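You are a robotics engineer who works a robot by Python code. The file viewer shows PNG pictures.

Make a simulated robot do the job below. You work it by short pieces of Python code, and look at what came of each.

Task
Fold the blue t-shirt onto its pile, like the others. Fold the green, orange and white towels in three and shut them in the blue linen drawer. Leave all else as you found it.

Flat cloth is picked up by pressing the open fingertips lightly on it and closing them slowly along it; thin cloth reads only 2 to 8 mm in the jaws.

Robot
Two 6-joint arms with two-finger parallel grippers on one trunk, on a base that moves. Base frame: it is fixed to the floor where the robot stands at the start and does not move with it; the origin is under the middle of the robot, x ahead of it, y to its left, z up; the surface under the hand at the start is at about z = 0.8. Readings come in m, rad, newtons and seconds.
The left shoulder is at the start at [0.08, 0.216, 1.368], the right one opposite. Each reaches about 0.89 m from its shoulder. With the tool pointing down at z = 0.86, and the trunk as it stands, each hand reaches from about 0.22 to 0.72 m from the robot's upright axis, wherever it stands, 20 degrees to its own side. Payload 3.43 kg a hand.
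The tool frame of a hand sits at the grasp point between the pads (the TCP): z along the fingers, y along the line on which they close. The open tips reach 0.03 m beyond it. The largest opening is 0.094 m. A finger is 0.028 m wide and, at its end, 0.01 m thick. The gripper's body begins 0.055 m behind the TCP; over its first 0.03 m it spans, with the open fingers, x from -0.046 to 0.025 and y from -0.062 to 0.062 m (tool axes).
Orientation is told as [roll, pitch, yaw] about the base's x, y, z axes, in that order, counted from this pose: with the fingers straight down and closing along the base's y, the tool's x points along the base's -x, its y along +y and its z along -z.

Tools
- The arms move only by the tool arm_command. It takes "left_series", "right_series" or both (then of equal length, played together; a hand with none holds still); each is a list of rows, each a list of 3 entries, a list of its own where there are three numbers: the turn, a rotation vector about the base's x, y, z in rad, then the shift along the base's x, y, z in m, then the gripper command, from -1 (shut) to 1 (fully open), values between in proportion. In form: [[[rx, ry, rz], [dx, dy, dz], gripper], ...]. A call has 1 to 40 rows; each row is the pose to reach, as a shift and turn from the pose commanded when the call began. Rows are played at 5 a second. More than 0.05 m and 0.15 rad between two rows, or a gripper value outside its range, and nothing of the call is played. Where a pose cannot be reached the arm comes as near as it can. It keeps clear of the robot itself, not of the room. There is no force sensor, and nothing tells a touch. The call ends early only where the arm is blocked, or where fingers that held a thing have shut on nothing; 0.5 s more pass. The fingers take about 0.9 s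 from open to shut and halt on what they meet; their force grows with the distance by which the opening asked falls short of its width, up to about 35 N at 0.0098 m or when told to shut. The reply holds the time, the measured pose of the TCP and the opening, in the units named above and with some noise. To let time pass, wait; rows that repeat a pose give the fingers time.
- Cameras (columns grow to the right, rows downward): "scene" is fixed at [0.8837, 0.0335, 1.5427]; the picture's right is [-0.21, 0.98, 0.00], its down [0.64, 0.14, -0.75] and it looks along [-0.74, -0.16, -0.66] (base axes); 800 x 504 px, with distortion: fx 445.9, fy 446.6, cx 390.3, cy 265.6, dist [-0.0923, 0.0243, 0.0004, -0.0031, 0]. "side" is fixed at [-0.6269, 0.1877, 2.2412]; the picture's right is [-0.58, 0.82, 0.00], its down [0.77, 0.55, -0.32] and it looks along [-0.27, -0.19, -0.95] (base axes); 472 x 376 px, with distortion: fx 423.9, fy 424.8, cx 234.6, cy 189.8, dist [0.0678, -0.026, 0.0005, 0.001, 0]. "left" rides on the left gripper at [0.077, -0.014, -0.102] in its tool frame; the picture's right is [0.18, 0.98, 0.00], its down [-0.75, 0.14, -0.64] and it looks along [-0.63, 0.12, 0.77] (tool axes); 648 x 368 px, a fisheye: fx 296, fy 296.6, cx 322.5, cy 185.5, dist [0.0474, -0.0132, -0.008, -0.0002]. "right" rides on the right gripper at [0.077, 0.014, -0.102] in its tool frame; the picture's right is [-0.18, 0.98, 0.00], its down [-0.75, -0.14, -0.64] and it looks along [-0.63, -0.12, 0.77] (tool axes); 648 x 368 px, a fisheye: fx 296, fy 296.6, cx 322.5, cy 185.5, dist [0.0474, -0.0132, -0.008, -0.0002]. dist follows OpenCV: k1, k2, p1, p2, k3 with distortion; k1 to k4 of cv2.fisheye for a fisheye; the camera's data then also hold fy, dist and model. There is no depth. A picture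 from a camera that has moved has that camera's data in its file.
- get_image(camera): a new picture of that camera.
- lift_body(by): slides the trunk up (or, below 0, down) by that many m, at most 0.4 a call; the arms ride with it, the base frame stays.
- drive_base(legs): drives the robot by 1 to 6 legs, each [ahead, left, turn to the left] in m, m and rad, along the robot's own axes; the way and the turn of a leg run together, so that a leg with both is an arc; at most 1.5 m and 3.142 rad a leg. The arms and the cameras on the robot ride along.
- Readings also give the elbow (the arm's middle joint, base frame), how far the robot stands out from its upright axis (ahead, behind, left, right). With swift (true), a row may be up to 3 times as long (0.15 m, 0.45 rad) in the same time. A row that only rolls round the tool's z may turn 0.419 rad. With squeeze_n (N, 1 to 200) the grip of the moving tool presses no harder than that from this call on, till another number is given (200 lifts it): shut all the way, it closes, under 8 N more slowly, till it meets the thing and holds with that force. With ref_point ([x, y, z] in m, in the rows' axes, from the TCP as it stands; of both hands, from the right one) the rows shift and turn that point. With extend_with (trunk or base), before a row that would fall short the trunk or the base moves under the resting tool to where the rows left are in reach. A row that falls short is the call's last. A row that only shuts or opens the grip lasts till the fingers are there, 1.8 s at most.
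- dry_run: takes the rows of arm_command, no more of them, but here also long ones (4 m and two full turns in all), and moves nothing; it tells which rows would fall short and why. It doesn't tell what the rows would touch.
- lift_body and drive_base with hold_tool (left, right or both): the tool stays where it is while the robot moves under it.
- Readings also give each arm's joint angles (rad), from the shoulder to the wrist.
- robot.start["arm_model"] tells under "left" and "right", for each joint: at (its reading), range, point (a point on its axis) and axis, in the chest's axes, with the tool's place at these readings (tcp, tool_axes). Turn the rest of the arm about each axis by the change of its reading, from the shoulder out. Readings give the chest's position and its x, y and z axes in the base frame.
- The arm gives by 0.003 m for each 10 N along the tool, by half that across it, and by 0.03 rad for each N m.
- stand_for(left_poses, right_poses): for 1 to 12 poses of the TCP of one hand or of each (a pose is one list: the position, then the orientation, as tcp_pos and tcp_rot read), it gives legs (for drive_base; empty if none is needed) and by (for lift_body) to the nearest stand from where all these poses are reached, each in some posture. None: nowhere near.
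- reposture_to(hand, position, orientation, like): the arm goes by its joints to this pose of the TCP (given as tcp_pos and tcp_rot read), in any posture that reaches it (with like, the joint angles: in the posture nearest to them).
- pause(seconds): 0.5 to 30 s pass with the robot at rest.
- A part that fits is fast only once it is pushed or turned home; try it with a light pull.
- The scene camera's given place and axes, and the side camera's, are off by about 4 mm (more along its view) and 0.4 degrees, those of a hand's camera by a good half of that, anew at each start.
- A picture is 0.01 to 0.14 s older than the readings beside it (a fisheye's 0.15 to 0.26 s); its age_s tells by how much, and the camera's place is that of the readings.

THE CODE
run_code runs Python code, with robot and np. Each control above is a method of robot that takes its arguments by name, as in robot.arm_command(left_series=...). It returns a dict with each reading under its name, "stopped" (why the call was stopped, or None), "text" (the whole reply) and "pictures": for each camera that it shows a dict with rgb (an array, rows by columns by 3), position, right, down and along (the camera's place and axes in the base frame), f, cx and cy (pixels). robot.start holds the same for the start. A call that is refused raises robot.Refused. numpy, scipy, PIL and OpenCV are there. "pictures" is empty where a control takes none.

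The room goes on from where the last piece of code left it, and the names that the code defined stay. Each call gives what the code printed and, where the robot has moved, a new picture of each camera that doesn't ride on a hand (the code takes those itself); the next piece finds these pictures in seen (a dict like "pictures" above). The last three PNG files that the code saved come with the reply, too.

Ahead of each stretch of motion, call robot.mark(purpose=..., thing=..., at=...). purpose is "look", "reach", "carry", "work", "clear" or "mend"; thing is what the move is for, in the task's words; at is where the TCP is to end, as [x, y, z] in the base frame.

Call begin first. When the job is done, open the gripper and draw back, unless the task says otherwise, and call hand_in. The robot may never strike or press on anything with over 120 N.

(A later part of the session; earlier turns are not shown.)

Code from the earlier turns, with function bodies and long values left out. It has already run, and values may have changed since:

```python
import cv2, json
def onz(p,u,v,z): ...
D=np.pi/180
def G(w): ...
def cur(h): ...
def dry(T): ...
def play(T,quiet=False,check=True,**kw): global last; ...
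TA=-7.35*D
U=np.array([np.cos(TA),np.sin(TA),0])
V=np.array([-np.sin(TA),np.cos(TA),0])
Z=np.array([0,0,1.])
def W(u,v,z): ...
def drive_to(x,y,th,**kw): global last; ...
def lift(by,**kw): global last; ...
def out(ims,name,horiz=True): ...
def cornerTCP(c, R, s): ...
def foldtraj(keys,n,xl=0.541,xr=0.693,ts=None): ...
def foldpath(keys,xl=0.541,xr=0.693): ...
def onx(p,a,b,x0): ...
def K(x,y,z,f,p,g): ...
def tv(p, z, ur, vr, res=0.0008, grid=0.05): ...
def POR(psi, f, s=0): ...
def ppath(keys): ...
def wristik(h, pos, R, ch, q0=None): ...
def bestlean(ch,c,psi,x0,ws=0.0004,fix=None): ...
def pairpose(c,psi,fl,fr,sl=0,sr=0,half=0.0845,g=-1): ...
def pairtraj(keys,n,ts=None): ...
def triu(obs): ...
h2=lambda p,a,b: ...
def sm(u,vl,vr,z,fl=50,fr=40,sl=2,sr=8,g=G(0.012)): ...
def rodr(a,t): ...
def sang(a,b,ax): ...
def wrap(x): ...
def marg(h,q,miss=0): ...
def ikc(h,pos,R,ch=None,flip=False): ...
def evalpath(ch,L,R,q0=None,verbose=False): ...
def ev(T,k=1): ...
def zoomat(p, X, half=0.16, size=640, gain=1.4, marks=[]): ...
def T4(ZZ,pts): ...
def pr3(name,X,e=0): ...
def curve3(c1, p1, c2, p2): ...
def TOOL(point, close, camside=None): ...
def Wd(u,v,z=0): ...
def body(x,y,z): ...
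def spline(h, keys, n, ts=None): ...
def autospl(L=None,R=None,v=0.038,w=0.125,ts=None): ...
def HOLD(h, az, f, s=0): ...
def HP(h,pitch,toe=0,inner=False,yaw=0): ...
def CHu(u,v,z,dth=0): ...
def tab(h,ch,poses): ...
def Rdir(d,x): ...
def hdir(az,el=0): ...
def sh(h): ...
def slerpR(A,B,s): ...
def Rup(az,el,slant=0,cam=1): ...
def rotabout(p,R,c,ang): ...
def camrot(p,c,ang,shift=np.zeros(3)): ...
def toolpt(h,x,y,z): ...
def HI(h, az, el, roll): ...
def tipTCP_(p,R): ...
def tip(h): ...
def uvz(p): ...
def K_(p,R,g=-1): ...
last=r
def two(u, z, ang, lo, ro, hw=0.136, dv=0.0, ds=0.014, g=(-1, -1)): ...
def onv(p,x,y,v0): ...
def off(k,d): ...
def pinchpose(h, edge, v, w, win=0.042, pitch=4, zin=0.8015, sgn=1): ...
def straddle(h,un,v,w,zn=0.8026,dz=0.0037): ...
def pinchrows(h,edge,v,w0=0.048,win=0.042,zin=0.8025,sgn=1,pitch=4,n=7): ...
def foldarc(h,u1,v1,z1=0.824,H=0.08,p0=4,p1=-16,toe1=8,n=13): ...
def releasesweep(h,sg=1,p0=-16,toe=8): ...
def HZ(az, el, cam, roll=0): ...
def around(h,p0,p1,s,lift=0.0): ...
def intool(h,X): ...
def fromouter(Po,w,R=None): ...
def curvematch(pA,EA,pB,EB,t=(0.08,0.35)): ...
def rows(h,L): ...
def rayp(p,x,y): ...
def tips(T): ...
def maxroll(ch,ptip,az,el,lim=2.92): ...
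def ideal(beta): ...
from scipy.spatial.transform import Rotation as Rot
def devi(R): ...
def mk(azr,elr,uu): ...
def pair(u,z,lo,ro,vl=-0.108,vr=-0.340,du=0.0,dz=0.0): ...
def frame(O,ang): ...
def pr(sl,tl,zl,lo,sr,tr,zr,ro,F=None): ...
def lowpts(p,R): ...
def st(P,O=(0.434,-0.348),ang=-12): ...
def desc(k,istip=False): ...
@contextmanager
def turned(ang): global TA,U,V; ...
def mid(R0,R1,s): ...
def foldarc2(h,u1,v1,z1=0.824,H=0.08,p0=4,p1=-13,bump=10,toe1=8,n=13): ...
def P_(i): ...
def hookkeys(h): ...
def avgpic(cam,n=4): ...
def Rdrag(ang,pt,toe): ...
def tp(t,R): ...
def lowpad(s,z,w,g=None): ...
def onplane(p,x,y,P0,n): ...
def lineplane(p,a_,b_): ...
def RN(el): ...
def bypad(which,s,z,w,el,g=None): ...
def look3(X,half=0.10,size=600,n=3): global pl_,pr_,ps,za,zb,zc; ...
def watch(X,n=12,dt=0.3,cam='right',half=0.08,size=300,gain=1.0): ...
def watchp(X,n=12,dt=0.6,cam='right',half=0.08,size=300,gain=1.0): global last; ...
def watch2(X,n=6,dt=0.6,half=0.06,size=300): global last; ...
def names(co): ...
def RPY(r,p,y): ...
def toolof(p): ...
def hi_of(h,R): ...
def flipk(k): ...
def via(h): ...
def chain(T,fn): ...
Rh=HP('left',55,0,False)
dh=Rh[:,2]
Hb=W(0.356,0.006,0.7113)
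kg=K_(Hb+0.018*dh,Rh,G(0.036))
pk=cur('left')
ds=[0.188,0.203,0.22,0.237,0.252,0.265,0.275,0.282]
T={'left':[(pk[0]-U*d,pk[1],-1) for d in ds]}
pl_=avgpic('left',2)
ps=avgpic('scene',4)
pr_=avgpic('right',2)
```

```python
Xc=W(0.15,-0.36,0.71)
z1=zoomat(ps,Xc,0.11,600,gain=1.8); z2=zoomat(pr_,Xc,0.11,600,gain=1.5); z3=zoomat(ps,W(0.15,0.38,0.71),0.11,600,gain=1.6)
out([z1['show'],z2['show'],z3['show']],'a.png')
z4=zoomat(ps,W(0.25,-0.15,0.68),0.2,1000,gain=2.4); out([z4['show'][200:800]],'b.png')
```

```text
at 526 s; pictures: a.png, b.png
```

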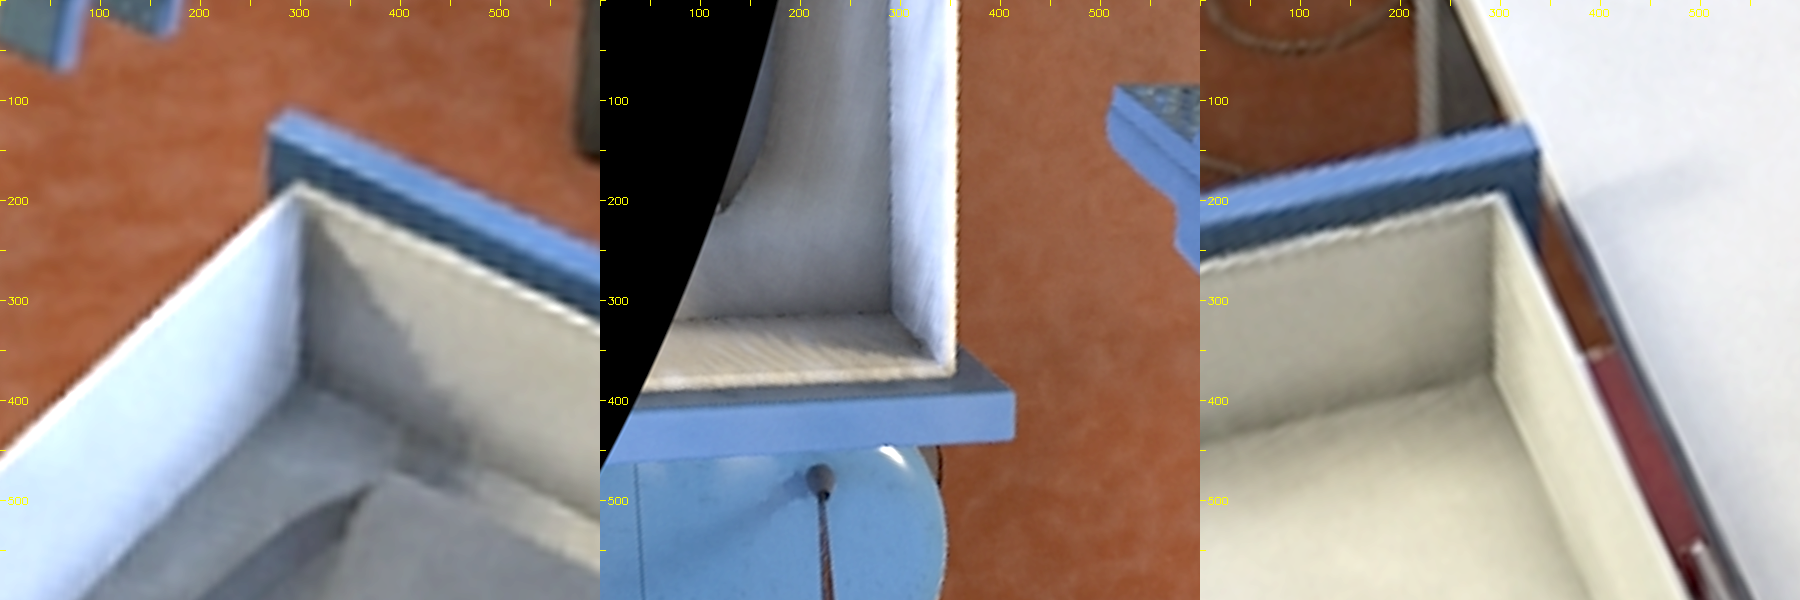

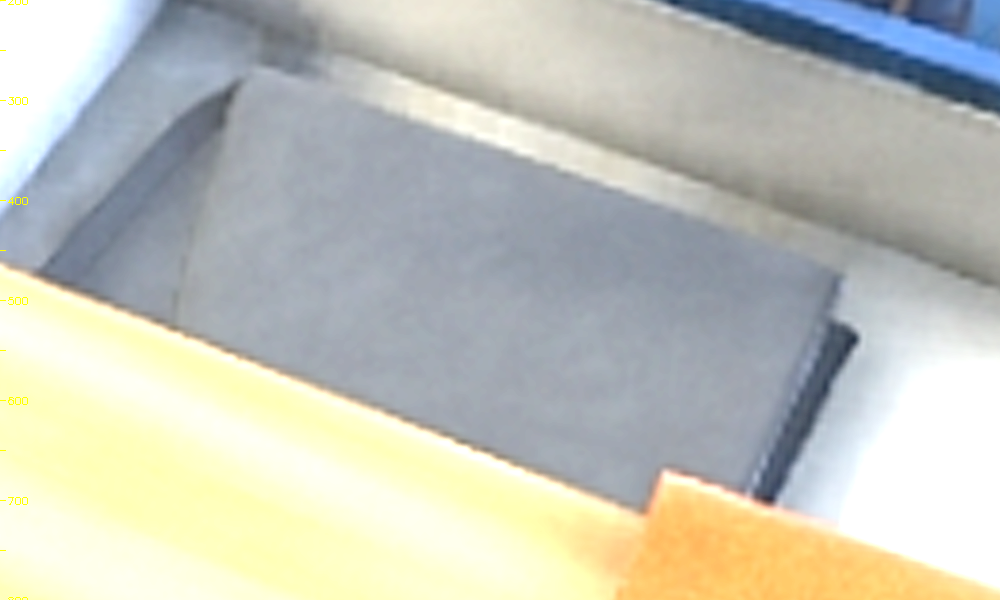

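```python
print('floor corner R',triu([(z1,303,378),(z2,291,314)]))
print('rim inner R',triu([(z1,303,197),(z2,346,366)]))
print('panel top inner R',triu([(z1,268,130),(z2,414,392)]),'outer',triu([(z1,290,107),(z2,414,437)]))
for z_ in (0.655,0.66,0.665): print(z_,'floor L',uvz(onz(z3,294,372,z_)),'floor R',uvz(onz(z1,303,378,z_)),'by right cam',uvz(onz(z2,291,314,z_)))
print('rim L',uvz(onz(z3,294,207,0.752)),'panel L',uvz(onz(z3,339,148,0.774)),uvz(onz(z3,328,122,0.774)))
print('grey',uvz(onz(z4,858,535,0.665)),uvz(onz(z4,845,475,0.685)),uvz(onz(z4,245,272,0.685)),triu([(z1,370,482),(z2,122,210)]))
```

```text
floor corner R (array([ 0.1351, -0.3671,  0.6533]), array([ 3.6,  0.2,  2.7, -1.8]))
rim inner R (array([ 0.1324, -0.3705,  0.742 ]), array([ 0.6,  0.1,  0.6, -0.4]))
panel top inner R (array([ 0.1283, -0.3884,  0.7624]), array([ 1.8,  0.3,  1.9, -1. ])) outer (array([ 0.1139, -0.3885,  0.7633]), array([ 2.3,  0.3,  2.3, -1.3]))
0.655 floor L [0.137 0.382 0.655] floor R [ 0.137 -0.367  0.655] by right cam [ 0.135 -0.366  0.655]
0.66 floor L [0.142 0.38  0.66 ] floor R [ 0.141 -0.364  0.66 ] by right cam [ 0.136 -0.365  0.66 ]
0.665 floor L [0.146 0.379 0.665] floor R [ 0.146 -0.362  0.665] by right cam [ 0.136 -0.364  0.665]
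rim L [0.143 0.38  0.752] panel L [0.141 0.398 0.774] [0.127 0.398 0.774]
grey [ 0.194 -0.017  0.665] [ 0.183 -0.029  0.685] [ 0.188 -0.299  0.685] (array([ 0.1843, -0.2997,  0.6794]), array([12.2, -0.8,  9.1, -7. ]))
at 526 s; pictures: none, as the robot has not moved
```

```python
def HPc(h,pt,toe=0): return HP(h,pt,toe,h=='right')
for bu,bv in [(-0.06,0.055)]:
  for cz in (1.25,1.28,1.31):
    ch=CHu(bu,bv,cz); print('== chest',cz)
    for h,sg in (('left',1),('right',-1)):
        L=[]
        for nm,u_,vc_,z_,pt in [('or pick',0.41,0.125,0.807,8),('gr pick',0.595,0.115,0.807,8),('gr shut',0.62,0.115,0.81,20),('gr up',0.66,0.12,0.93,35),('carry',0.42,0.15,0.94,38),('over',0.33,0.165,0.90,30),('touch',0.34,0.165,0.78,15),('down',0.25,0.165,0.68,12)]:
            R=HPc(h,pt); L.append((nm,tp(W(u_,vc_+sg*0.118,z_),R),R))
        print(h); tab(h,ch,L)
p1=avgpic('scene',3)
zz=zoomat(p1,W(-0.12,-0.2,0.75),0.45,900,gain=1.5); out([zz['show']],'a.png')
```

```text
== chest 1.25
left
  or pick  [-0.08  0.1   0.    2.06 -0.01 -2.02 -1.5 ] miss 0.000 marg -0.02 env 0.088 table | flip [3.13 2.02 1.64] -0.27
  gr pick  [-0.07  0.59  0.    1.32 -0.01 -1.77 -1.5 ] miss 0.000 marg 0.24 env 0.081 table | flip [3.13 1.77 1.64] -0.27
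  gr shut  [-0.07  0.52  0.    1.42 -0.02 -1.58 -1.5 ] miss 0.000 marg 0.42 env 0.071 table | flip [3.12 1.58 1.64] -0.25
  gr up    [-0.06  0.57  0.    1.62 -0.04 -1.59 -1.52] miss 0.000 marg 0.42 env 0.169 table | flip [3.1  1.59 1.62] -0.24
  carry    [-0.01  0.01  0.    2.51 -0.01 -1.86 -1.56] miss 0.000 marg 0.05 env 0.124 cart | flip [3.13 1.86 1.58] -0.27
  over     [ 0.06 -0.22  0.    2.65  0.03 -1.9  -1.62] miss 0.000 marg -0.08 env 0.126 cart | flip [-3.11  1.9   1.53] -0.25
  touch    [ 0.05 -0.2   0.    2.27  0.01 -1.81 -1.61] miss 0.000 marg 0.20 env 0.079 table | flip [-3.13  1.81  1.53] -0.27
  down     [ 0.07 -0.49  0.    2.17  0.01 -1.47 -1.64] miss 0.000 marg 0.40 env 0.038 cart | flip [-3.13  1.47  1.5 ] -0.27
right
  or pick  [-0.44  0.19  0.    1.94 -0.07 -2.01  1.98] miss 0.000 marg 0.00 env 0.088 table | flip [ 3.08  2.01 -1.16] -0.21
  gr pick  [-0.28  0.65  0.    1.2  -0.04 -1.72  1.84] miss 0.000 marg 0.28 env 0.081 table | flip [ 3.1   1.72 -1.3 ] -0.24
  gr shut  [-0.29  0.58  0.    1.3  -0.1  -1.55  1.85] miss 0.000 marg 0.46 env 0.071 table | flip [ 3.04  1.55 -1.29] -0.18
  gr up    [-0.31  0.63  0.    1.51 -0.18 -1.56  1.83] miss 0.000 marg 0.45 env 0.170 table | flip [ 2.97  1.56 -1.31] -0.10
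  carry    [-0.65  0.16  0.    2.31 -0.4  -1.89  1.97] miss 0.000 marg 0.12 env 0.188 table | flip [ 2.74  1.89 -1.17] 0.12
  over     [-0.82  0.03  0.    2.4  -0.42 -2.01  2.13] miss 0.000 marg -0.01 env 0.202 table | flip [ 2.72  2.01 -1.01] -0.01
  touch    [-0.67 -0.    0.    2.07 -0.17 -1.86  2.18] miss 0.000 marg 0.15 env 0.079 table | flip [ 2.97  1.86 -0.96] -0.11
  down     [-0.85 -0.22  0.    1.97 -0.16 -1.61  2.41] miss 0.000 marg 0.12 env 0.107 table | flip [ 2.98  1.61 -0.74] -0.12
== chest 1.28
left
  or pick  [-0.08  0.07  0.    2.   -0.01 -1.93 -1.5 ] miss 0.000 marg 0.08 env 0.088 table | flip [3.13 1.93 1.64] -0.27
  gr pick  [-0.07  0.57  0.    1.25 -0.01 -1.69 -1.5 ] miss 0.000 marg 0.32 env 0.081 table | flip [3.13 1.69 1.64] -0.27
  gr shut  [-0.07  0.5   0.    1.35 -0.02 -1.5  -1.5 ] miss 0.000 marg 0.51 env 0.071 table | flip [3.12 1.5  1.64] -0.25
  gr up    [-0.06  0.54  0.    1.59 -0.04 -1.51 -1.52] miss 0.000 marg 0.49 env 0.170 table | flip [3.1  1.51 1.63] -0.24
  carry    [-0.01 -0.06  0.    2.46 -0.01 -1.74 -1.56] miss 0.000 marg 0.10 env 0.141 cart | flip [3.14 1.74 1.58] -0.27
  over     [ 0.06 -0.3   0.    2.58  0.03 -1.76 -1.62] miss 0.000 marg -0.02 env 0.148 cart | flip [-3.11  1.76  1.52] -0.25
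  touch    [ 0.05 -0.23  0.    2.2   0.01 -1.7  -1.62] miss 0.000 marg 0.30 env 0.079 table | flip [-3.13  1.7   1.53] -0.27
  down     [ 0.07 -0.49  0.    2.07  0.01 -1.38 -1.64] miss 0.000 marg 0.50 env 0.038 cart | flip [-3.13  1.38  1.5 ] -0.26
right
  or pick  [-0.44  0.16  0.    1.88 -0.06 -1.91  1.98] miss 0.000 marg 0.09 env 0.088 table | flip [ 3.08  1.91 -1.16] -0.22
  gr pick  [-0.28  0.64  0.    1.13 -0.04 -1.64  1.85] miss 0.000 marg 0.37 env 0.081 table | flip [ 3.1   1.64 -1.29] -0.24
  gr shut  [-0.29  0.57  0.    1.24 -0.1  -1.47  1.86] miss 0.000 marg 0.54 env 0.071 table | flip [ 3.04  1.47 -1.28] -0.18
  gr up    [-0.31  0.6   0.    1.47 -0.18 -1.49  1.84] miss 0.000 marg 0.52 env 0.170 table | flip [ 2.96  1.49 -1.3 ] -0.10
  carry    [-0.65  0.1   0.    2.27 -0.39 -1.8   2.02] miss 0.000 marg 0.21 env 0.188 table | flip [ 2.75  1.8  -1.13] 0.11
  over     [-0.82 -0.04  0.    2.35 -0.4  -1.91  2.18] miss 0.000 marg 0.10 env 0.202 table | flip [ 2.74  1.91 -0.96] 0.10
  touch    [-0.67 -0.03  0.    2.   -0.17 -1.76  2.2 ] miss 0.000 marg 0.24 env 0.079 table | flip [ 2.98  1.76 -0.94] -0.11
  down     [-0.85 -0.22  0.    1.88 -0.16 -1.52  2.42] miss 0.000 marg 0.12 env 0.107 table | flip [ 2.98  1.52 -0.72] -0.12
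== chest 1.31
left
  or pick  [-0.08  0.04  0.    1.93 -0.01 -1.83 -1.5 ] miss 0.000 marg 0.17 env 0.088 table | flip [3.13 1.83 1.64] -0.27
  gr pick  [-0.07  0.56  0.    1.18 -0.01 -1.6  -1.5 ] miss 0.000 marg 0.41 env 0.081 table | flip [3.13 1.6  1.64] -0.27
  gr shut  [-0.07  0.49  0.    1.27 -0.02 -1.41 -1.5 ] miss 0.000 marg 0.59 env 0.071 table | flip [3.12 1.41 1.64] -0.25
  gr up    [-0.06  0.5   0.    1.54 -0.04 -1.44 -1.51] miss 0.000 marg 0.57 env 0.170 table | flip [3.1  1.44 1.63] -0.24
  carry    [-0.01 -0.13  0.    2.41 -0.01 -1.62 -1.56] miss 0.000 marg 0.16 env 0.161 cart | flip [3.14 1.62 1.58] -0.27
  over     [ 0.06 -0.36  0.    2.52  0.03 -1.64 -1.62] miss 0.000 marg 0.05 env 0.173 cart | flip [-3.11  1.64  1.52] -0.25
  touch    [ 0.05 -0.25  0.    2.12  0.01 -1.6  -1.62] miss 0.000 marg 0.40 env 0.079 table | flip [-3.13  1.6   1.53] -0.27
  down     [ 0.07 -0.47  0.    1.97  0.01 -1.29 -1.64] miss 0.000 marg 0.60 env 0.038 cart | flip [-3.13  1.29  1.5 ] -0.26
right
  or pick  [-0.44  0.14  0.    1.81 -0.06 -1.82  1.99] miss 0.000 marg 0.18 env 0.088 table | flip [ 3.08  1.82 -1.15] -0.22
  gr pick  [-0.28  0.64  0.    1.05 -0.04 -1.55  1.85] miss 0.000 marg 0.46 env 0.081 table | flip [ 3.1   1.55 -1.29] -0.24
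  gr shut  [-0.29  0.56  0.    1.15 -0.1  -1.38  1.87] miss 0.000 marg 0.63 env 0.071 table | flip [ 3.04  1.38 -1.27] -0.18
  gr up    [-0.31  0.57  0.    1.43 -0.18 -1.41  1.86] miss 0.000 marg 0.60 env 0.170 table | flip [ 2.96  1.41 -1.28] -0.10
  carry    [-0.65  0.04  0.    2.22 -0.38 -1.7   2.05] miss 0.000 marg 0.31 env 0.188 table | flip [ 2.76  1.7  -1.09] 0.10
  over     [-0.82 -0.09  0.    2.29 -0.39 -1.81  2.23] miss 0.000 marg 0.15 env 0.202 table | flip [ 2.76  1.81 -0.92] 0.11
  touch    [-0.67 -0.05  0.    1.93 -0.16 -1.67  2.21] miss 0.000 marg 0.30 env 0.079 table | flip [ 2.98  1.67 -0.93] -0.12
  down     [-0.85 -0.22  0.    1.78 -0.16 -1.43  2.43] miss 0.000 marg 0.12 env 0.107 table | flip [ 2.98  1.43 -0.71] -0.12
at 526 s; pictures: a.png
```

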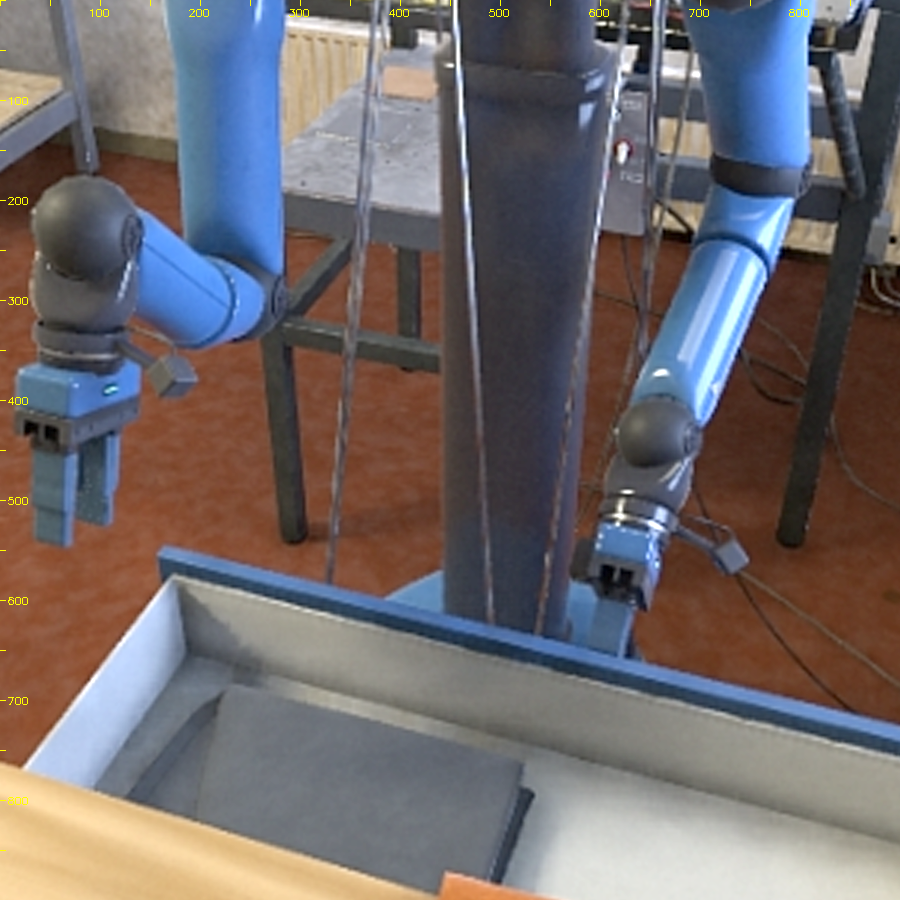

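```python
for cz in (1.268,1.31):
    ch=CHu(-0.10,0.06,cz); print('== chest',cz)
    for h,sg in (('left',1),('right',-1)):
        L=[]
        for nm,u_,vc_,z_,pt in [('or pick',0.41,0.125,0.807,8),('or hover',0.41,0.125,0.85,12),('gr pick',0.595,0.115,0.807,8),('gr up',0.69,0.12,0.93,35),('carry',0.42,0.15,0.94,38),('over',0.33,0.17,0.90,32),('touch',0.34,0.17,0.78,15),('down',0.25,0.17,0.68,12),('out',0.24,0.17,0.82,20)]:
            R=HPc(h,pt); L.append((nm,tp(W(u_,vc_+sg*0.118,z_),R),R))
        print(h); tab(h,ch,L)
```

```text
== chest 1.268
left
  or pick  [-0.08  0.18  0.    1.89 -0.01 -1.94 -1.49] miss 0.000 marg 0.07 env 0.088 table | flip [3.13 1.94 1.65] -0.27
  or hover [-0.09  0.19  0.    2.02 -0.02 -2.   -1.5 ] miss 0.000 marg 0.00 env 0.127 table | flip [3.12 2.   1.65] -0.26
  gr pick  [-0.07  0.71  0.    1.04 -0.01 -1.61 -1.5 ] miss 0.000 marg 0.39 env 0.081 table | flip [3.13 1.61 1.64] -0.27
  gr up    [-0.07  0.74  0.    1.25 -0.04 -1.38 -1.51] miss 0.000 marg 0.62 env 0.170 table | flip [3.1  1.38 1.63] -0.24
  carry    [-0.03  0.06  0.    2.37 -0.02 -1.77 -1.55] miss 0.000 marg 0.20 env 0.133 cart | flip [3.13 1.77 1.59] -0.26
  over     [ 0.05 -0.18  0.    2.52  0.03 -1.78 -1.61] miss 0.000 marg 0.05 env 0.131 cart | flip [-3.11  1.78  1.53] -0.25
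  touch    [ 0.04 -0.11  0.    2.13  0.01 -1.75 -1.61] miss 0.000 marg 0.25 env 0.079 table | flip [-3.13  1.75  1.53] -0.27
  down     [ 0.06 -0.37  0.    2.04  0.01 -1.45 -1.63] miss 0.000 marg 0.53 env 0.034 cart | flip [-3.13  1.45  1.51] -0.27
  out      [ 0.07 -0.43  0.    2.49  0.02 -1.72 -1.63] miss 0.000 marg 0.07 env 0.140 cart | flip [-3.12  1.72  1.51] -0.26
right
  or pick  [-0.39  0.26  0.    1.78 -0.06 -1.91  1.94] miss 0.000 marg 0.09 env 0.088 table | flip [ 3.09  1.91 -1.2 ] -0.22
  or hover [-0.4   0.27  0.    1.91 -0.09 -1.98  1.93] miss 0.000 marg 0.02 env 0.127 table | flip [ 3.05  1.98 -1.21] -0.19
  gr pick  [-0.26  0.79  0.    0.91 -0.04 -1.56  1.82] miss 0.000 marg 0.45 env 0.081 table | flip [ 3.11  1.56 -1.32] -0.24
  gr up    [-0.27  0.8   0.    1.13 -0.16 -1.34  1.83] miss 0.000 marg 0.66 env 0.170 table | flip [ 2.99  1.34 -1.31] -0.12
  carry    [-0.57  0.19  0.    2.19 -0.34 -1.79  1.96] miss 0.000 marg 0.22 env 0.188 table | flip [ 2.8   1.79 -1.18] 0.07
  over     [-0.74  0.04  0.    2.29 -0.39 -1.88  2.11] miss 0.000 marg 0.13 env 0.203 table | flip [ 2.76  1.88 -1.03] 0.11
  touch    [-0.61  0.06  0.    1.93 -0.15 -1.78  2.13] miss 0.000 marg 0.23 env 0.079 table | flip [ 2.99  1.78 -1.01] -0.13
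  down     [-0.75 -0.15  0.    1.85 -0.14 -1.55  2.32] miss 0.000 marg 0.22 env 0.107 table | flip [ 3.    1.55 -0.83] -0.14
  out      [-0.86 -0.14  0.    2.27 -0.27 -1.88  2.31] miss 0.000 marg 0.11 env 0.181 table | flip [ 2.87  1.88 -0.83] -0.00
== chest 1.31
left
  or pick  [-0.08  0.15  0.    1.8  -0.01 -1.81 -1.49] miss 0.000 marg 0.20 env 0.088 table | flip [3.13 1.81 1.65] -0.27
  or hover [-0.09  0.14  0.    1.94 -0.02 -1.87 -1.49] miss 0.000 marg 0.13 env 0.127 table | flip [3.12 1.87 1.65] -0.26
  gr pick  [-0.07  0.71  0.    0.91 -0.01 -1.48 -1.5 ] miss 0.000 marg 0.52 env 0.081 table | flip [3.13 1.48 1.64] -0.27
  gr up    [-0.07  0.71  0.    1.18 -0.04 -1.28 -1.51] miss 0.000 marg 0.73 env 0.170 table | flip [3.1  1.28 1.64] -0.24
  carry    [-0.03 -0.02  0.    2.3  -0.02 -1.61 -1.55] miss 0.000 marg 0.27 env 0.159 cart | flip [3.13 1.61 1.59] -0.26
  over     [ 0.05 -0.26  0.    2.43  0.03 -1.61 -1.62] miss 0.000 marg 0.14 env 0.163 cart | flip [-3.11  1.61  1.53] -0.25
  touch    [ 0.04 -0.14  0.    2.02  0.01 -1.62 -1.61] miss 0.000 marg 0.39 env 0.079 table | flip [-3.13  1.62  1.53] -0.27
  down     [ 0.06 -0.36  0.    1.9   0.01 -1.33 -1.63] miss 0.000 marg 0.67 env 0.034 cart | flip [-3.13  1.33  1.51] -0.27
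  out      [ 0.07 -0.47  0.    2.38  0.02 -1.56 -1.64] miss 0.000 marg 0.19 env 0.140 cart | flip [-3.12  1.56  1.51] -0.26
right
  or pick  [-0.39  0.23  0.    1.69 -0.05 -1.79  1.94] miss 0.000 marg 0.22 env 0.088 table | flip [ 3.09  1.79 -1.2 ] -0.23
  or hover [-0.4   0.22  0.    1.83 -0.09 -1.86  1.94] miss 0.000 marg 0.15 env 0.127 table | flip [ 3.06  1.86 -1.2 ] -0.19
  gr pick  [-0.26  0.8   0.    0.75 -0.04 -1.41  1.83] miss 0.000 marg 0.40 env 0.081 table | flip [ 3.11  1.41 -1.31] -0.24
  gr up    [-0.27  0.78  0.    1.05 -0.16 -1.24  1.84] miss 0.000 marg 0.70 env 0.170 table | flip [ 2.98  1.24 -1.3 ] -0.12
  carry    [-0.57  0.12  0.    2.13 -0.34 -1.66  2.  ] miss 0.000 marg 0.35 env 0.188 table | flip [ 2.8   1.66 -1.14] 0.06
  over     [-0.74 -0.03  0.    2.22 -0.37 -1.74  2.17] miss 0.000 marg 0.23 env 0.203 table | flip [ 2.77  1.74 -0.97] 0.09
  touch    [-0.61  0.04  0.    1.83 -0.15 -1.65  2.15] miss 0.000 marg 0.36 env 0.079 table | flip [ 2.99  1.65 -0.99] -0.13
  down     [-0.75 -0.14  0.    1.71 -0.14 -1.42  2.33] miss 0.000 marg 0.22 env 0.107 table | flip [ 3.    1.42 -0.81] -0.14
  out      [-0.86 -0.19  0.    2.17 -0.27 -1.74  2.35] miss 0.000 marg 0.11 env 0.181 table | flip [ 2.88  1.74 -0.79] -0.01
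at 526 s; pictures: none, as the robot has not moved
```

```python
t0=tip('left'); Rc=cur('left')[1]; d=Rc[:,2]
T={'left':[K_(t0,Rc,G(0.036)),K_(t0,Rc,G(0.038)),K_(t0-0.012*d,Rc,G(0.038)),K_(t0-0.03*d+Z*0.002,Rc,G(0.038))]}
t1=t0-0.03*d
kr=cur('right')
T=chain(T,lambda:autospl(L=[K_(t1+Z*0.045+U*0.002,HPc('left',52),G(0.04)),K_(t1+Z*0.105+U*0.03-V*0.005,HPc('left',45),G(0.045)),K_(W(0.24,-0.06,0.875),HPc('left',35),G(0.055)),K_(W(0.43,-0.122,0.845),HPc('left',20),G(0.068))],
   R=[kr,kr,K_(W(0.30,-0.374,0.88),HPc('right',24),G(0.055)),K_(W(0.422,-0.36,0.845),HPc('right',20),G(0.068))],v=0.034,w=0.12))
print(ev(T),dry(T))
for k in T['left'][:12]: 
    lo=k[0]+k[1]@np.array([0,-0.019,0.03]); hi=k[0]+k[1]@np.array([0,0.029,0.03]); print(uvz(lo),uvz(hi))
```

```text
19 rows err 0.000 marg 0.03 gap 0.085 env 0.112 table every row is in reach
[0.078 0.006 0.685] [0.105 0.006 0.725]
[0.078 0.006 0.685] [0.105 0.006 0.725]
[0.068 0.006 0.692] [0.096 0.006 0.732]
[0.053 0.006 0.705] [0.081 0.006 0.744]
[0.054 0.006 0.737] [0.083 0.006 0.776]
[0.059 0.005 0.769] [0.09  0.005 0.806]
[0.073 0.003 0.8  ] [0.106 0.003 0.835]
[ 0.091 -0.002  0.818] [ 0.125 -0.002  0.852]
[ 0.114 -0.011  0.834] [ 0.15  -0.011  0.866]
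[ 0.143 -0.024  0.847] [ 0.18  -0.024  0.878]
[ 0.174 -0.038  0.857] [ 0.211 -0.038  0.887]
[ 0.204 -0.052  0.863] [ 0.243 -0.052  0.891]
at 526 s; pictures: scene, side
```

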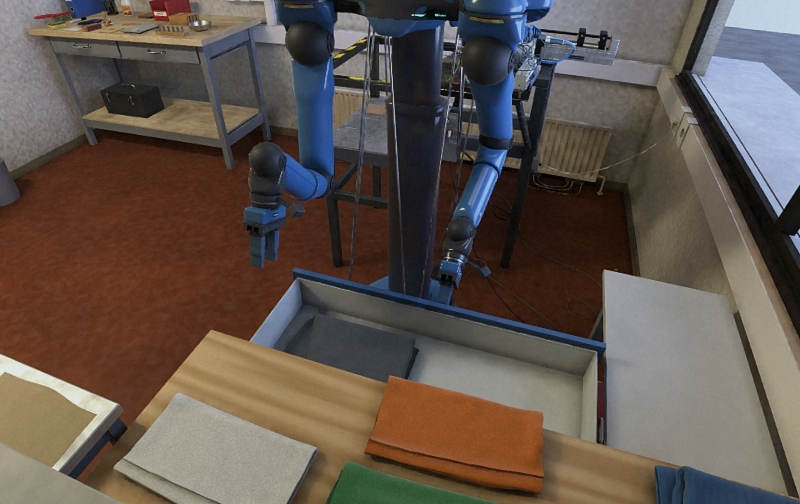

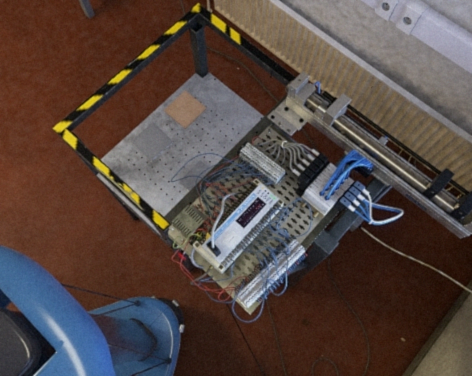

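```python
robot.mark(purpose='clear',thing='handle of the blue linen drawer',at=[float(x) for x in T['left'][6][0]])
play({h:T[h][:4] for h in T},quiet=True)
robot.mark(purpose='reach',thing='folded white towel',at=[float(x) for x in W(0.58,-0.122,0.84)])
play({h:T[h][4:] for h in T})
lift(1.312-last['chest position'][2])
p=W(-0.10,-0.203,0)
drive_to(p[0],p[1],TA)
print(uvz(tip('left')),uvz(tip('right')))
pl_=avgpic('left',3); pr_=avgpic('right',3); ps=avgpic('scene',3)
out([np.hstack([pl_['rgb'],pr_['rgb']])],'b.png')
out([zoomat(pl_,W(0.62,-0.095,0.812),0.09,800,gain=1.0)['show'],zoomat(pr_,W(0.6,-0.385,0.812),0.09,800,gain=1.0)['show']],'a.png')
```

```text
t 532.5 stopped None base [-0.2596, -0.1707, -0.129] chest z 1.267
  left [0.3998, -0.1751, 0.8723] [ 19.9   0.  -97.4] w 0.0686 q [-0.264, 0.527, 0.0, 1.456, -0.089, -1.646, -1.332] err [-0.9 -0.4 -0.9]
  right [0.3619, -0.4097, 0.8728] [ 19.8   0.  -97.4] w 0.069 q [-0.119, 0.468, 0.0, 1.555, -0.042, -1.681, 1.679] err [-0.4  0.  -0.4]
t 533.6 stopped None base [-0.2596, -0.1707, -0.129] chest z 1.3121
  left [0.3996, -0.1747, 0.9169] [ 19.9   0.  -97.4] w 0.0686 q [-0.262, 0.525, 0.0, 1.456, -0.089, -1.644, -1.332] err [0. 0. 0.]
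  right [0.3618, -0.4095, 0.9173] [ 19.8   0.  -97.4] w 0.069 q [-0.119, 0.468, 0.0, 1.555, -0.042, -1.679, 1.679] err [0. 0. 0.]
t 535.8 stopped None base [-0.1243, -0.1916, -0.128] chest z 1.3122
  left [0.5317, -0.1917, 0.9188] [ 20.    0.  -97.4] w 0.0686 q [-0.262, 0.527, 0.0, 1.456, -0.089, -1.644, -1.332] err [0. 0. 0.]
  right [0.4937, -0.4262, 0.9189] [ 19.9   0.  -97.4] w 0.069 q [-0.119, 0.468, 0.0, 1.555, -0.042, -1.679, 1.679] err [0. 0. 0.]
[ 0.562 -0.122  0.891] [ 0.554 -0.36   0.891]
at 536 s; pictures: scene, side, b.png, a.png
```

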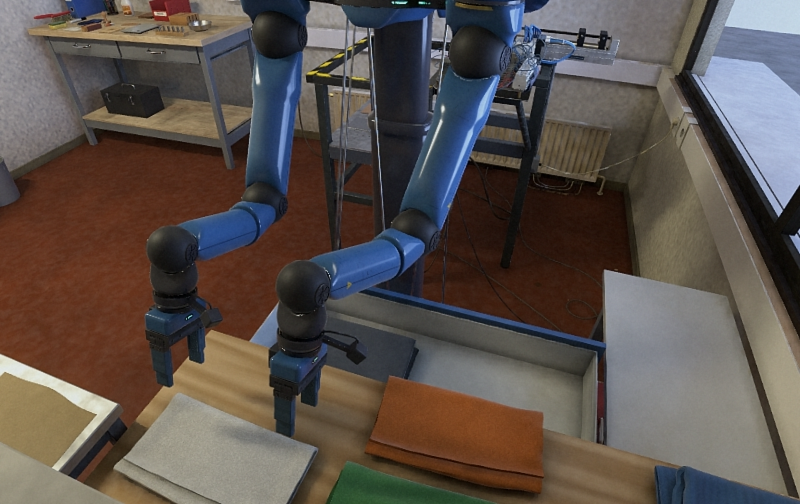

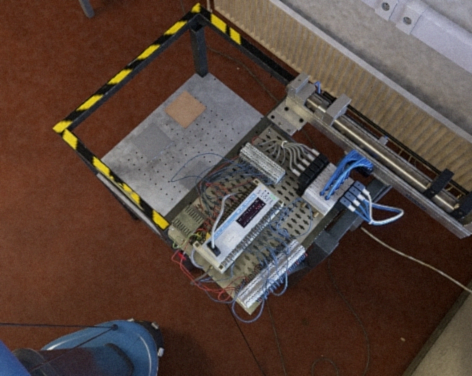

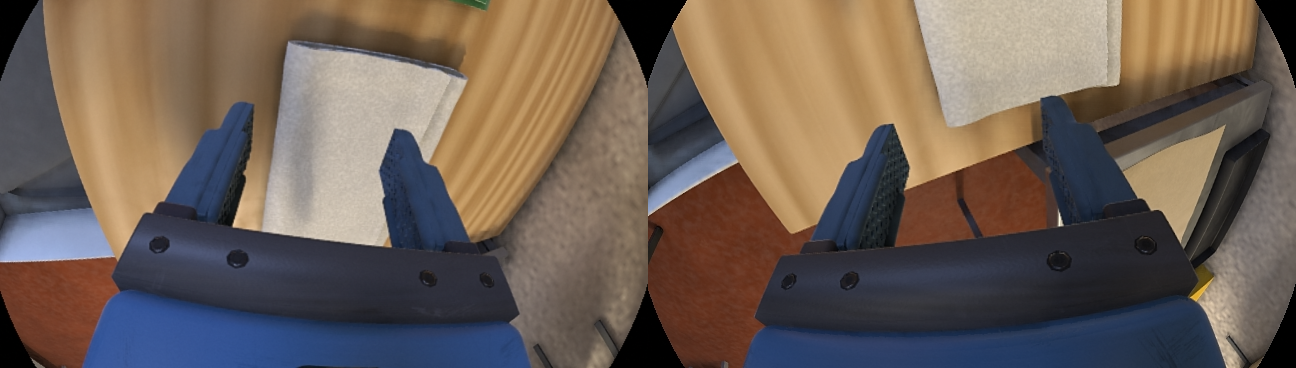

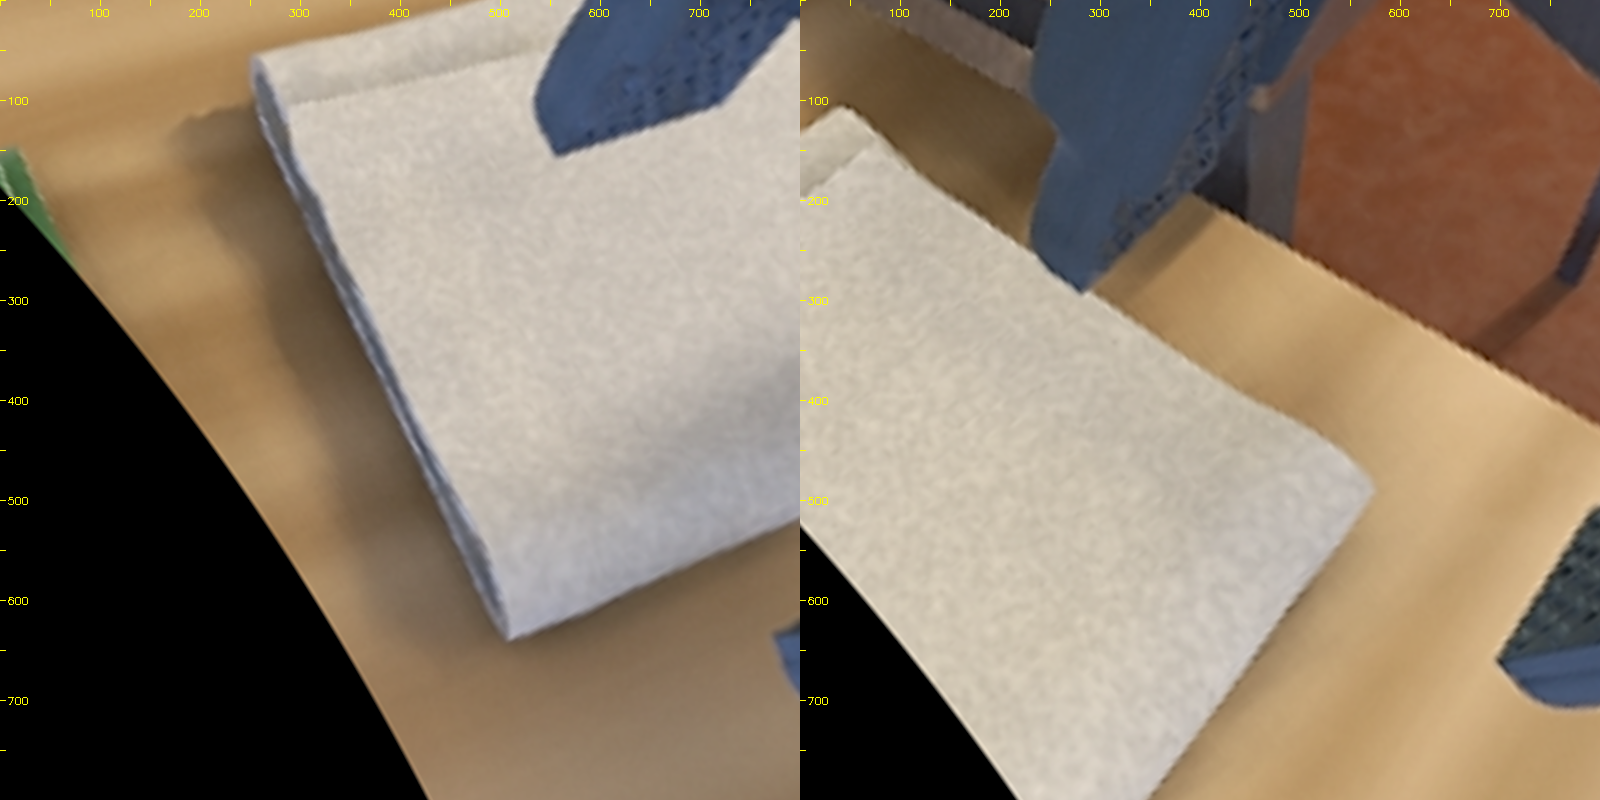

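```python
zl=zoomat(pl_,W(0.62,-0.095,0.812),0.09,800,gain=1.0); zr=zoomat(pr_,W(0.6,-0.385,0.812),0.09,800,gain=1.0)
print('L nose',uvz(onz(zl,510,640,0.809)),uvz(onz(zl,795,522,0.809)),'R nose',uvz(onz(zr,574,490,0.81)),uvz(onz(zr,350,795,0.81)))
print('L far',uvz(onz(zl,252,58,0.818)),'T end',uvz(onz(zl,290,105,0.822)),'R far',uvz(onz(zr,45,105,0.818)),uvz(onz(zr,75,147,0.822)))
print('R edge',uvz(onz(zr,400,372,0.8125)),'L edge',uvz(onz(zl,420,430,0.8125)))
print(uvz(np.array(pl_['position'])),uvz(np.array(pr_['position'])))
```

```text
L nose [ 0.561 -0.093  0.809] [ 0.56  -0.161  0.809] R nose [ 0.557 -0.391  0.81 ] [ 0.556 -0.312  0.81 ]
L far [ 0.735 -0.101  0.818] T end [ 0.709 -0.102  0.822] R far [ 0.727 -0.398  0.818] [ 0.706 -0.39   0.822]
R edge [ 0.604 -0.391  0.812] L edge [ 0.611 -0.096  0.812]
[ 0.504 -0.045  1.01 ] [ 0.523 -0.284  1.019]
at 536 s; pictures: none, as the robot has not moved
```

```python
def packpose(h,uin,v,w,zin=0.8107,zout=0.8012,pmax=20,ang=0):
    pt=min(pmax,np.degrees(np.arcsin(min(1,(zin-zout)/w))))
    for _ in range(3):
        zo=zout+0.003*max(0,pt-8)/12; pt=min(pmax,np.degrees(np.arcsin(min(1,(zin-zo)/w))))
    R=HP(h,pt,0,h=='right',ang); n=Rot.from_rotvec(Z*ang*D).apply(U*np.cos(pt*D)+Z*np.sin(pt*D))
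    return (W(uin,v,zin)-n*w/2-0.03*R[:,2],R,G(w))
def packrows(h,uin,v,w0=0.074,n=9,wend=0.011,**kw):
    k=packpose(h,uin,v,w0,**kw); r=[(k[0]+Z*0.005,k[1],k[2]),k]
    ws=np.linspace(w0,0.008,n+1)
    for i in range(1,n+1):
        q=packpose(h,uin,v,max(wend,ws[i]+0.6*(ws[0]-ws[1])),**kw); r.append((q[0],q[1],G(ws[i]) if i<n else -1))
    q=packpose(h,uin,v,wend,**kw); r+=[(q[0],q[1],-1)]
    return r
rl=packrows('left',0.6235,-0.123,ang=-1); rr=packrows('right',0.617,-0.361,w0=0.073,ang=-1)
up=lambda k,dz:(k[0]+Z*dz,k[1],k[2])
T0=autospl(L=[up(rl[0],0.03),up(rl[0],0.008)],R=[up(rr[0],0.03),up(rr[0],0.008)],v=0.022,w=0.1)
T={'left':T0['left']+rl,'right':T0['right']+rr}
print(ev(T),dry(T))
for k in T['left']:
    w_=(k[2]+1)/2*0.094; print(round(w_,3),uvz(k[0]+k[1]@np.array([0,-w_/2,0.03])),uvz(k[0]+k[1]@np.array([0,w_/2,0.03])),round(np.degrees(np.arcsin(k[1][:,2]@U)),1))
```

```text
16 rows err 0.000 marg 0.34 gap 0.085 env 0.069 table every row is in reach
0.07 [ 0.543 -0.122  0.865] [ 0.61  -0.122  0.884] 15.6
0.072 [ 0.55  -0.122  0.85 ] [ 0.621 -0.123  0.865] 11.3
0.074 [ 0.55  -0.122  0.834] [ 0.624 -0.123  0.844] 7.4
0.074 [ 0.55  -0.122  0.814] [ 0.624 -0.123  0.824] 7.4
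0.074 [ 0.55  -0.122  0.806] [ 0.624 -0.123  0.816] 7.4
0.074 [ 0.55  -0.122  0.801] [ 0.624 -0.123  0.811] 7.4
0.067 [ 0.555 -0.122  0.801] [ 0.621 -0.123  0.81 ] 7.7
0.059 [ 0.563 -0.122  0.802] [ 0.621 -0.123  0.81 ] 8.5
0.052 [ 0.57  -0.122  0.802] [ 0.621 -0.123  0.81 ] 9.3
0.045 [ 0.577 -0.122  0.802] [ 0.621 -0.123  0.81 ] 10.4
0.037 [ 0.585 -0.122  0.803] [ 0.621 -0.123  0.81 ] 11.8
0.03 [ 0.592 -0.122  0.803] [ 0.621 -0.123  0.81 ] 13.4
0.023 [ 0.6   -0.123  0.804] [ 0.621 -0.123  0.81 ] 15.4
0.015 [ 0.607 -0.123  0.805] [ 0.621 -0.123  0.81 ] 19.4
0.0 [ 0.618 -0.123  0.809] [ 0.618 -0.123  0.809] 20.0
0.0 [ 0.618 -0.123  0.809] [ 0.618 -0.123  0.809] 20.0
at 536 s; pictures: scene, side
```

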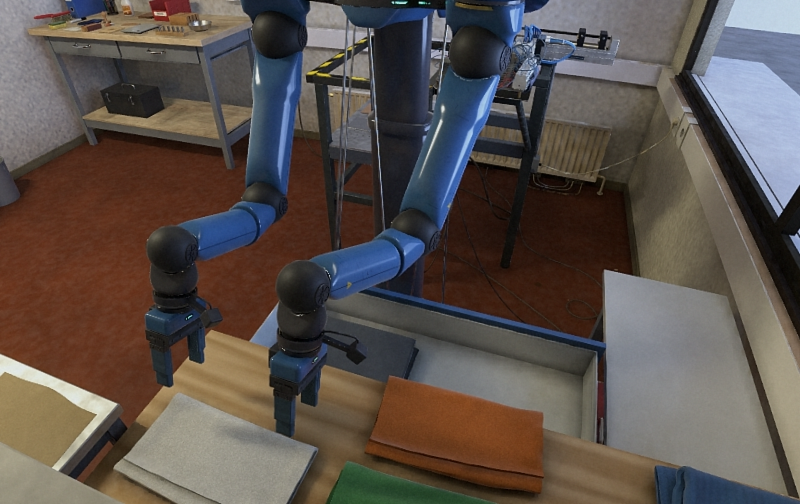

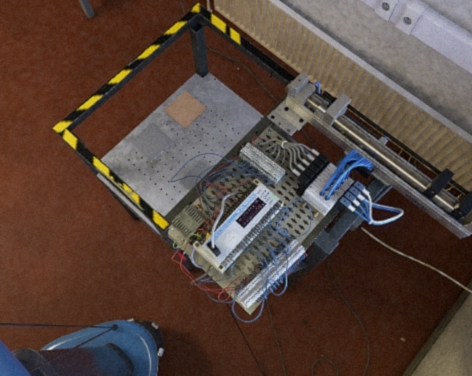

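```python
robot.mark(purpose='reach',thing='folded white towel',at=[float(x) for x in T['right'][-1][0]])
play(T)
pl_=avgpic('left',3); pr_=avgpic('right',3); ps=avgpic('scene',3)
out([np.hstack([pl_['rgb'],pr_['rgb']])],'b.png')
out([zoomat(pl_,W(0.635,-0.10,0.825),0.08,800,gain=1.0)['show'],zoomat(pr_,tip('right')+Z*0.02,0.08,800,gain=1.0)['show']],'a.png')
```

```text
t 539.5 stopped None base [-0.124, -0.1916, -0.128] chest z 1.3122
  left [0.5883, -0.1994, 0.8367] [ 19.9  -0.1 -98.1] w 0.0101 q [-0.236, 0.675, 0.0, 0.939, -0.077, -1.276, -1.339] err [ 0.9  0.1 -0.3]
  right [0.5513, -0.4344, 0.8377] [ 20.    0.1 -98.5] w 0.0137 q [-0.106, 0.599, 0.0, 1.077, -0.044, -1.33, 1.702] err [0.8 0.3 0.7]
at 540 s; pictures: scene, side, b.png, a.png
```

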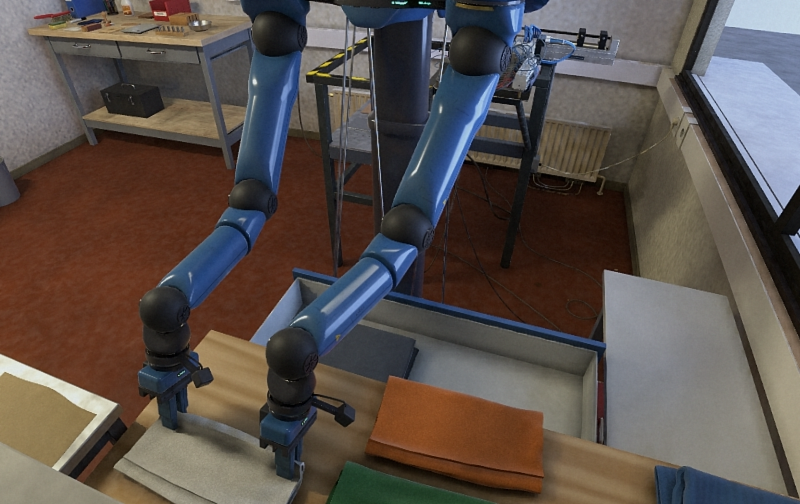

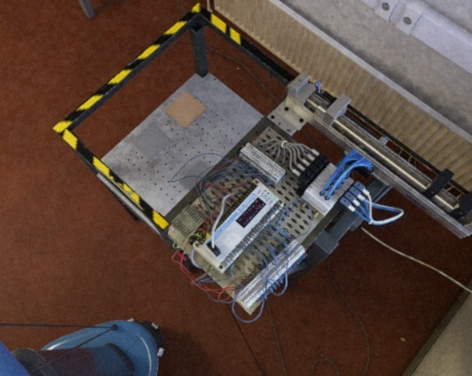

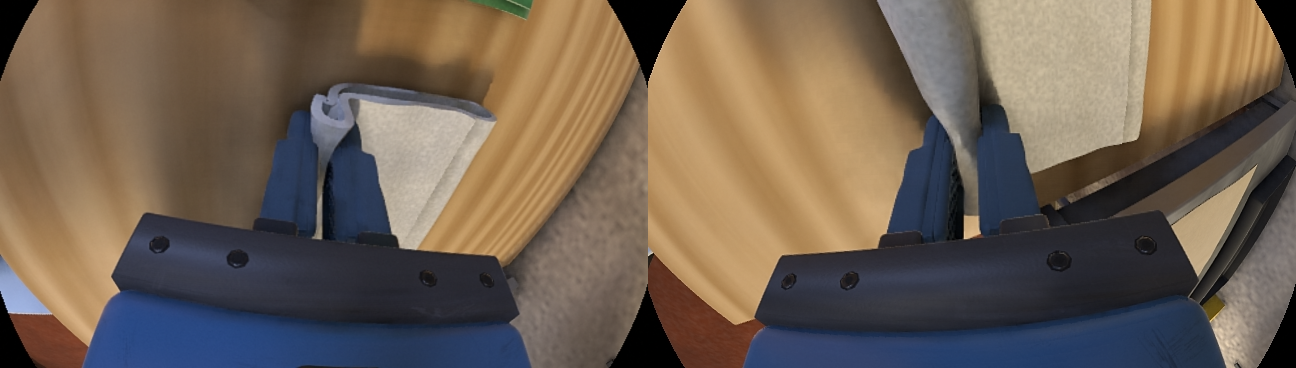

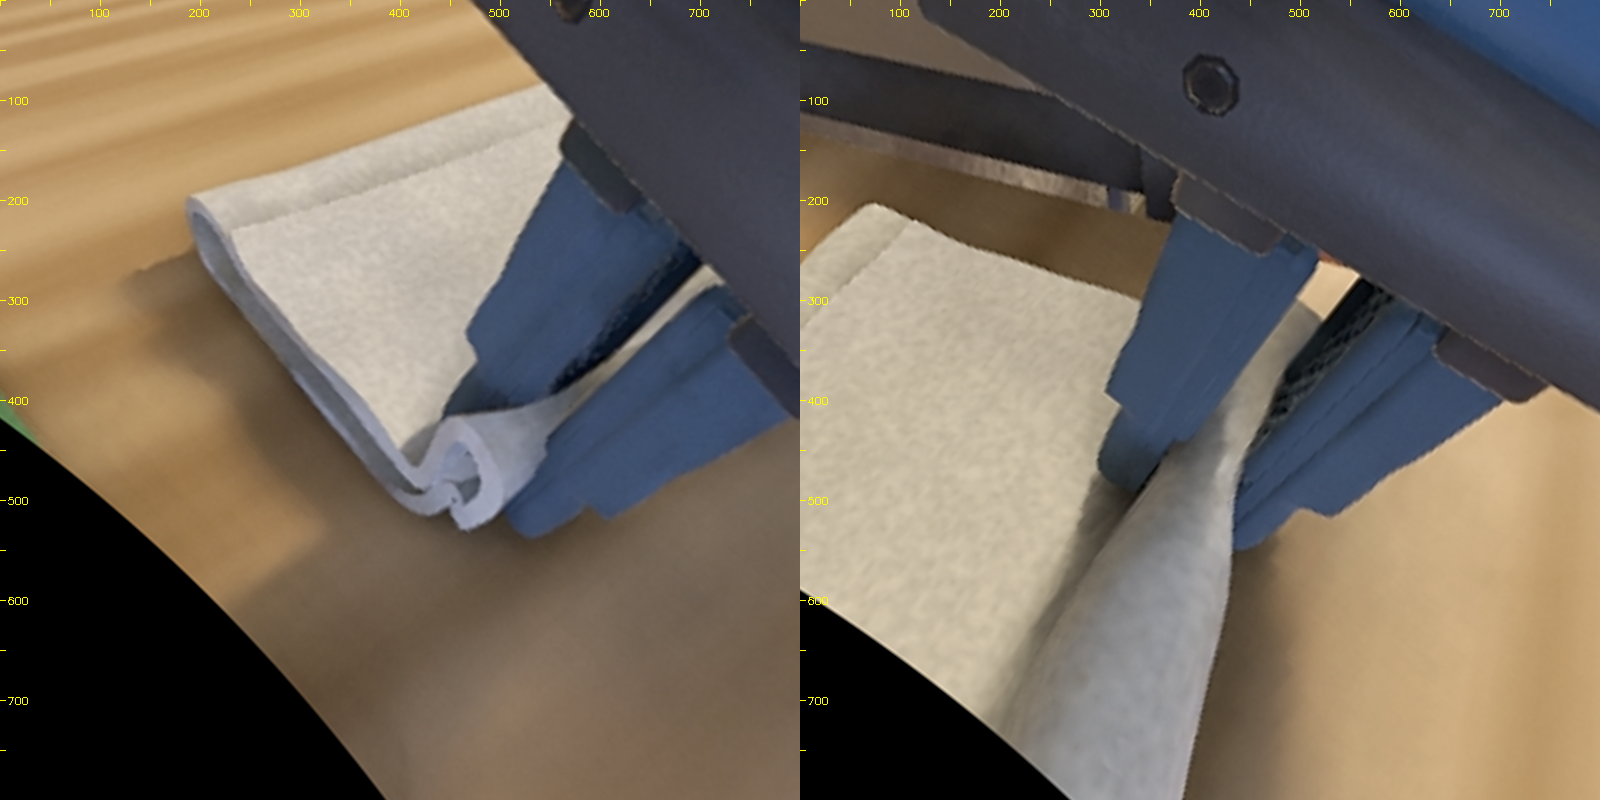

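```python
pl_=avgpic('left',8); ps=avgpic('scene',8)
a=pl_['rgb'][70:170,285:405].astype(float); a=np.clip((a-60)*1.7,0,255).astype(np.uint8)
a=cv2.resize(a,None,fx=8,fy=8,interpolation=cv2.INTER_LANCZOS4)
b=zoomat(ps,W(0.63,-0.10,0.82),0.06,800,gain=1.8)['show']
out([a,b],'a.png')
```

```text
at 540 s; pictures: a.png
```

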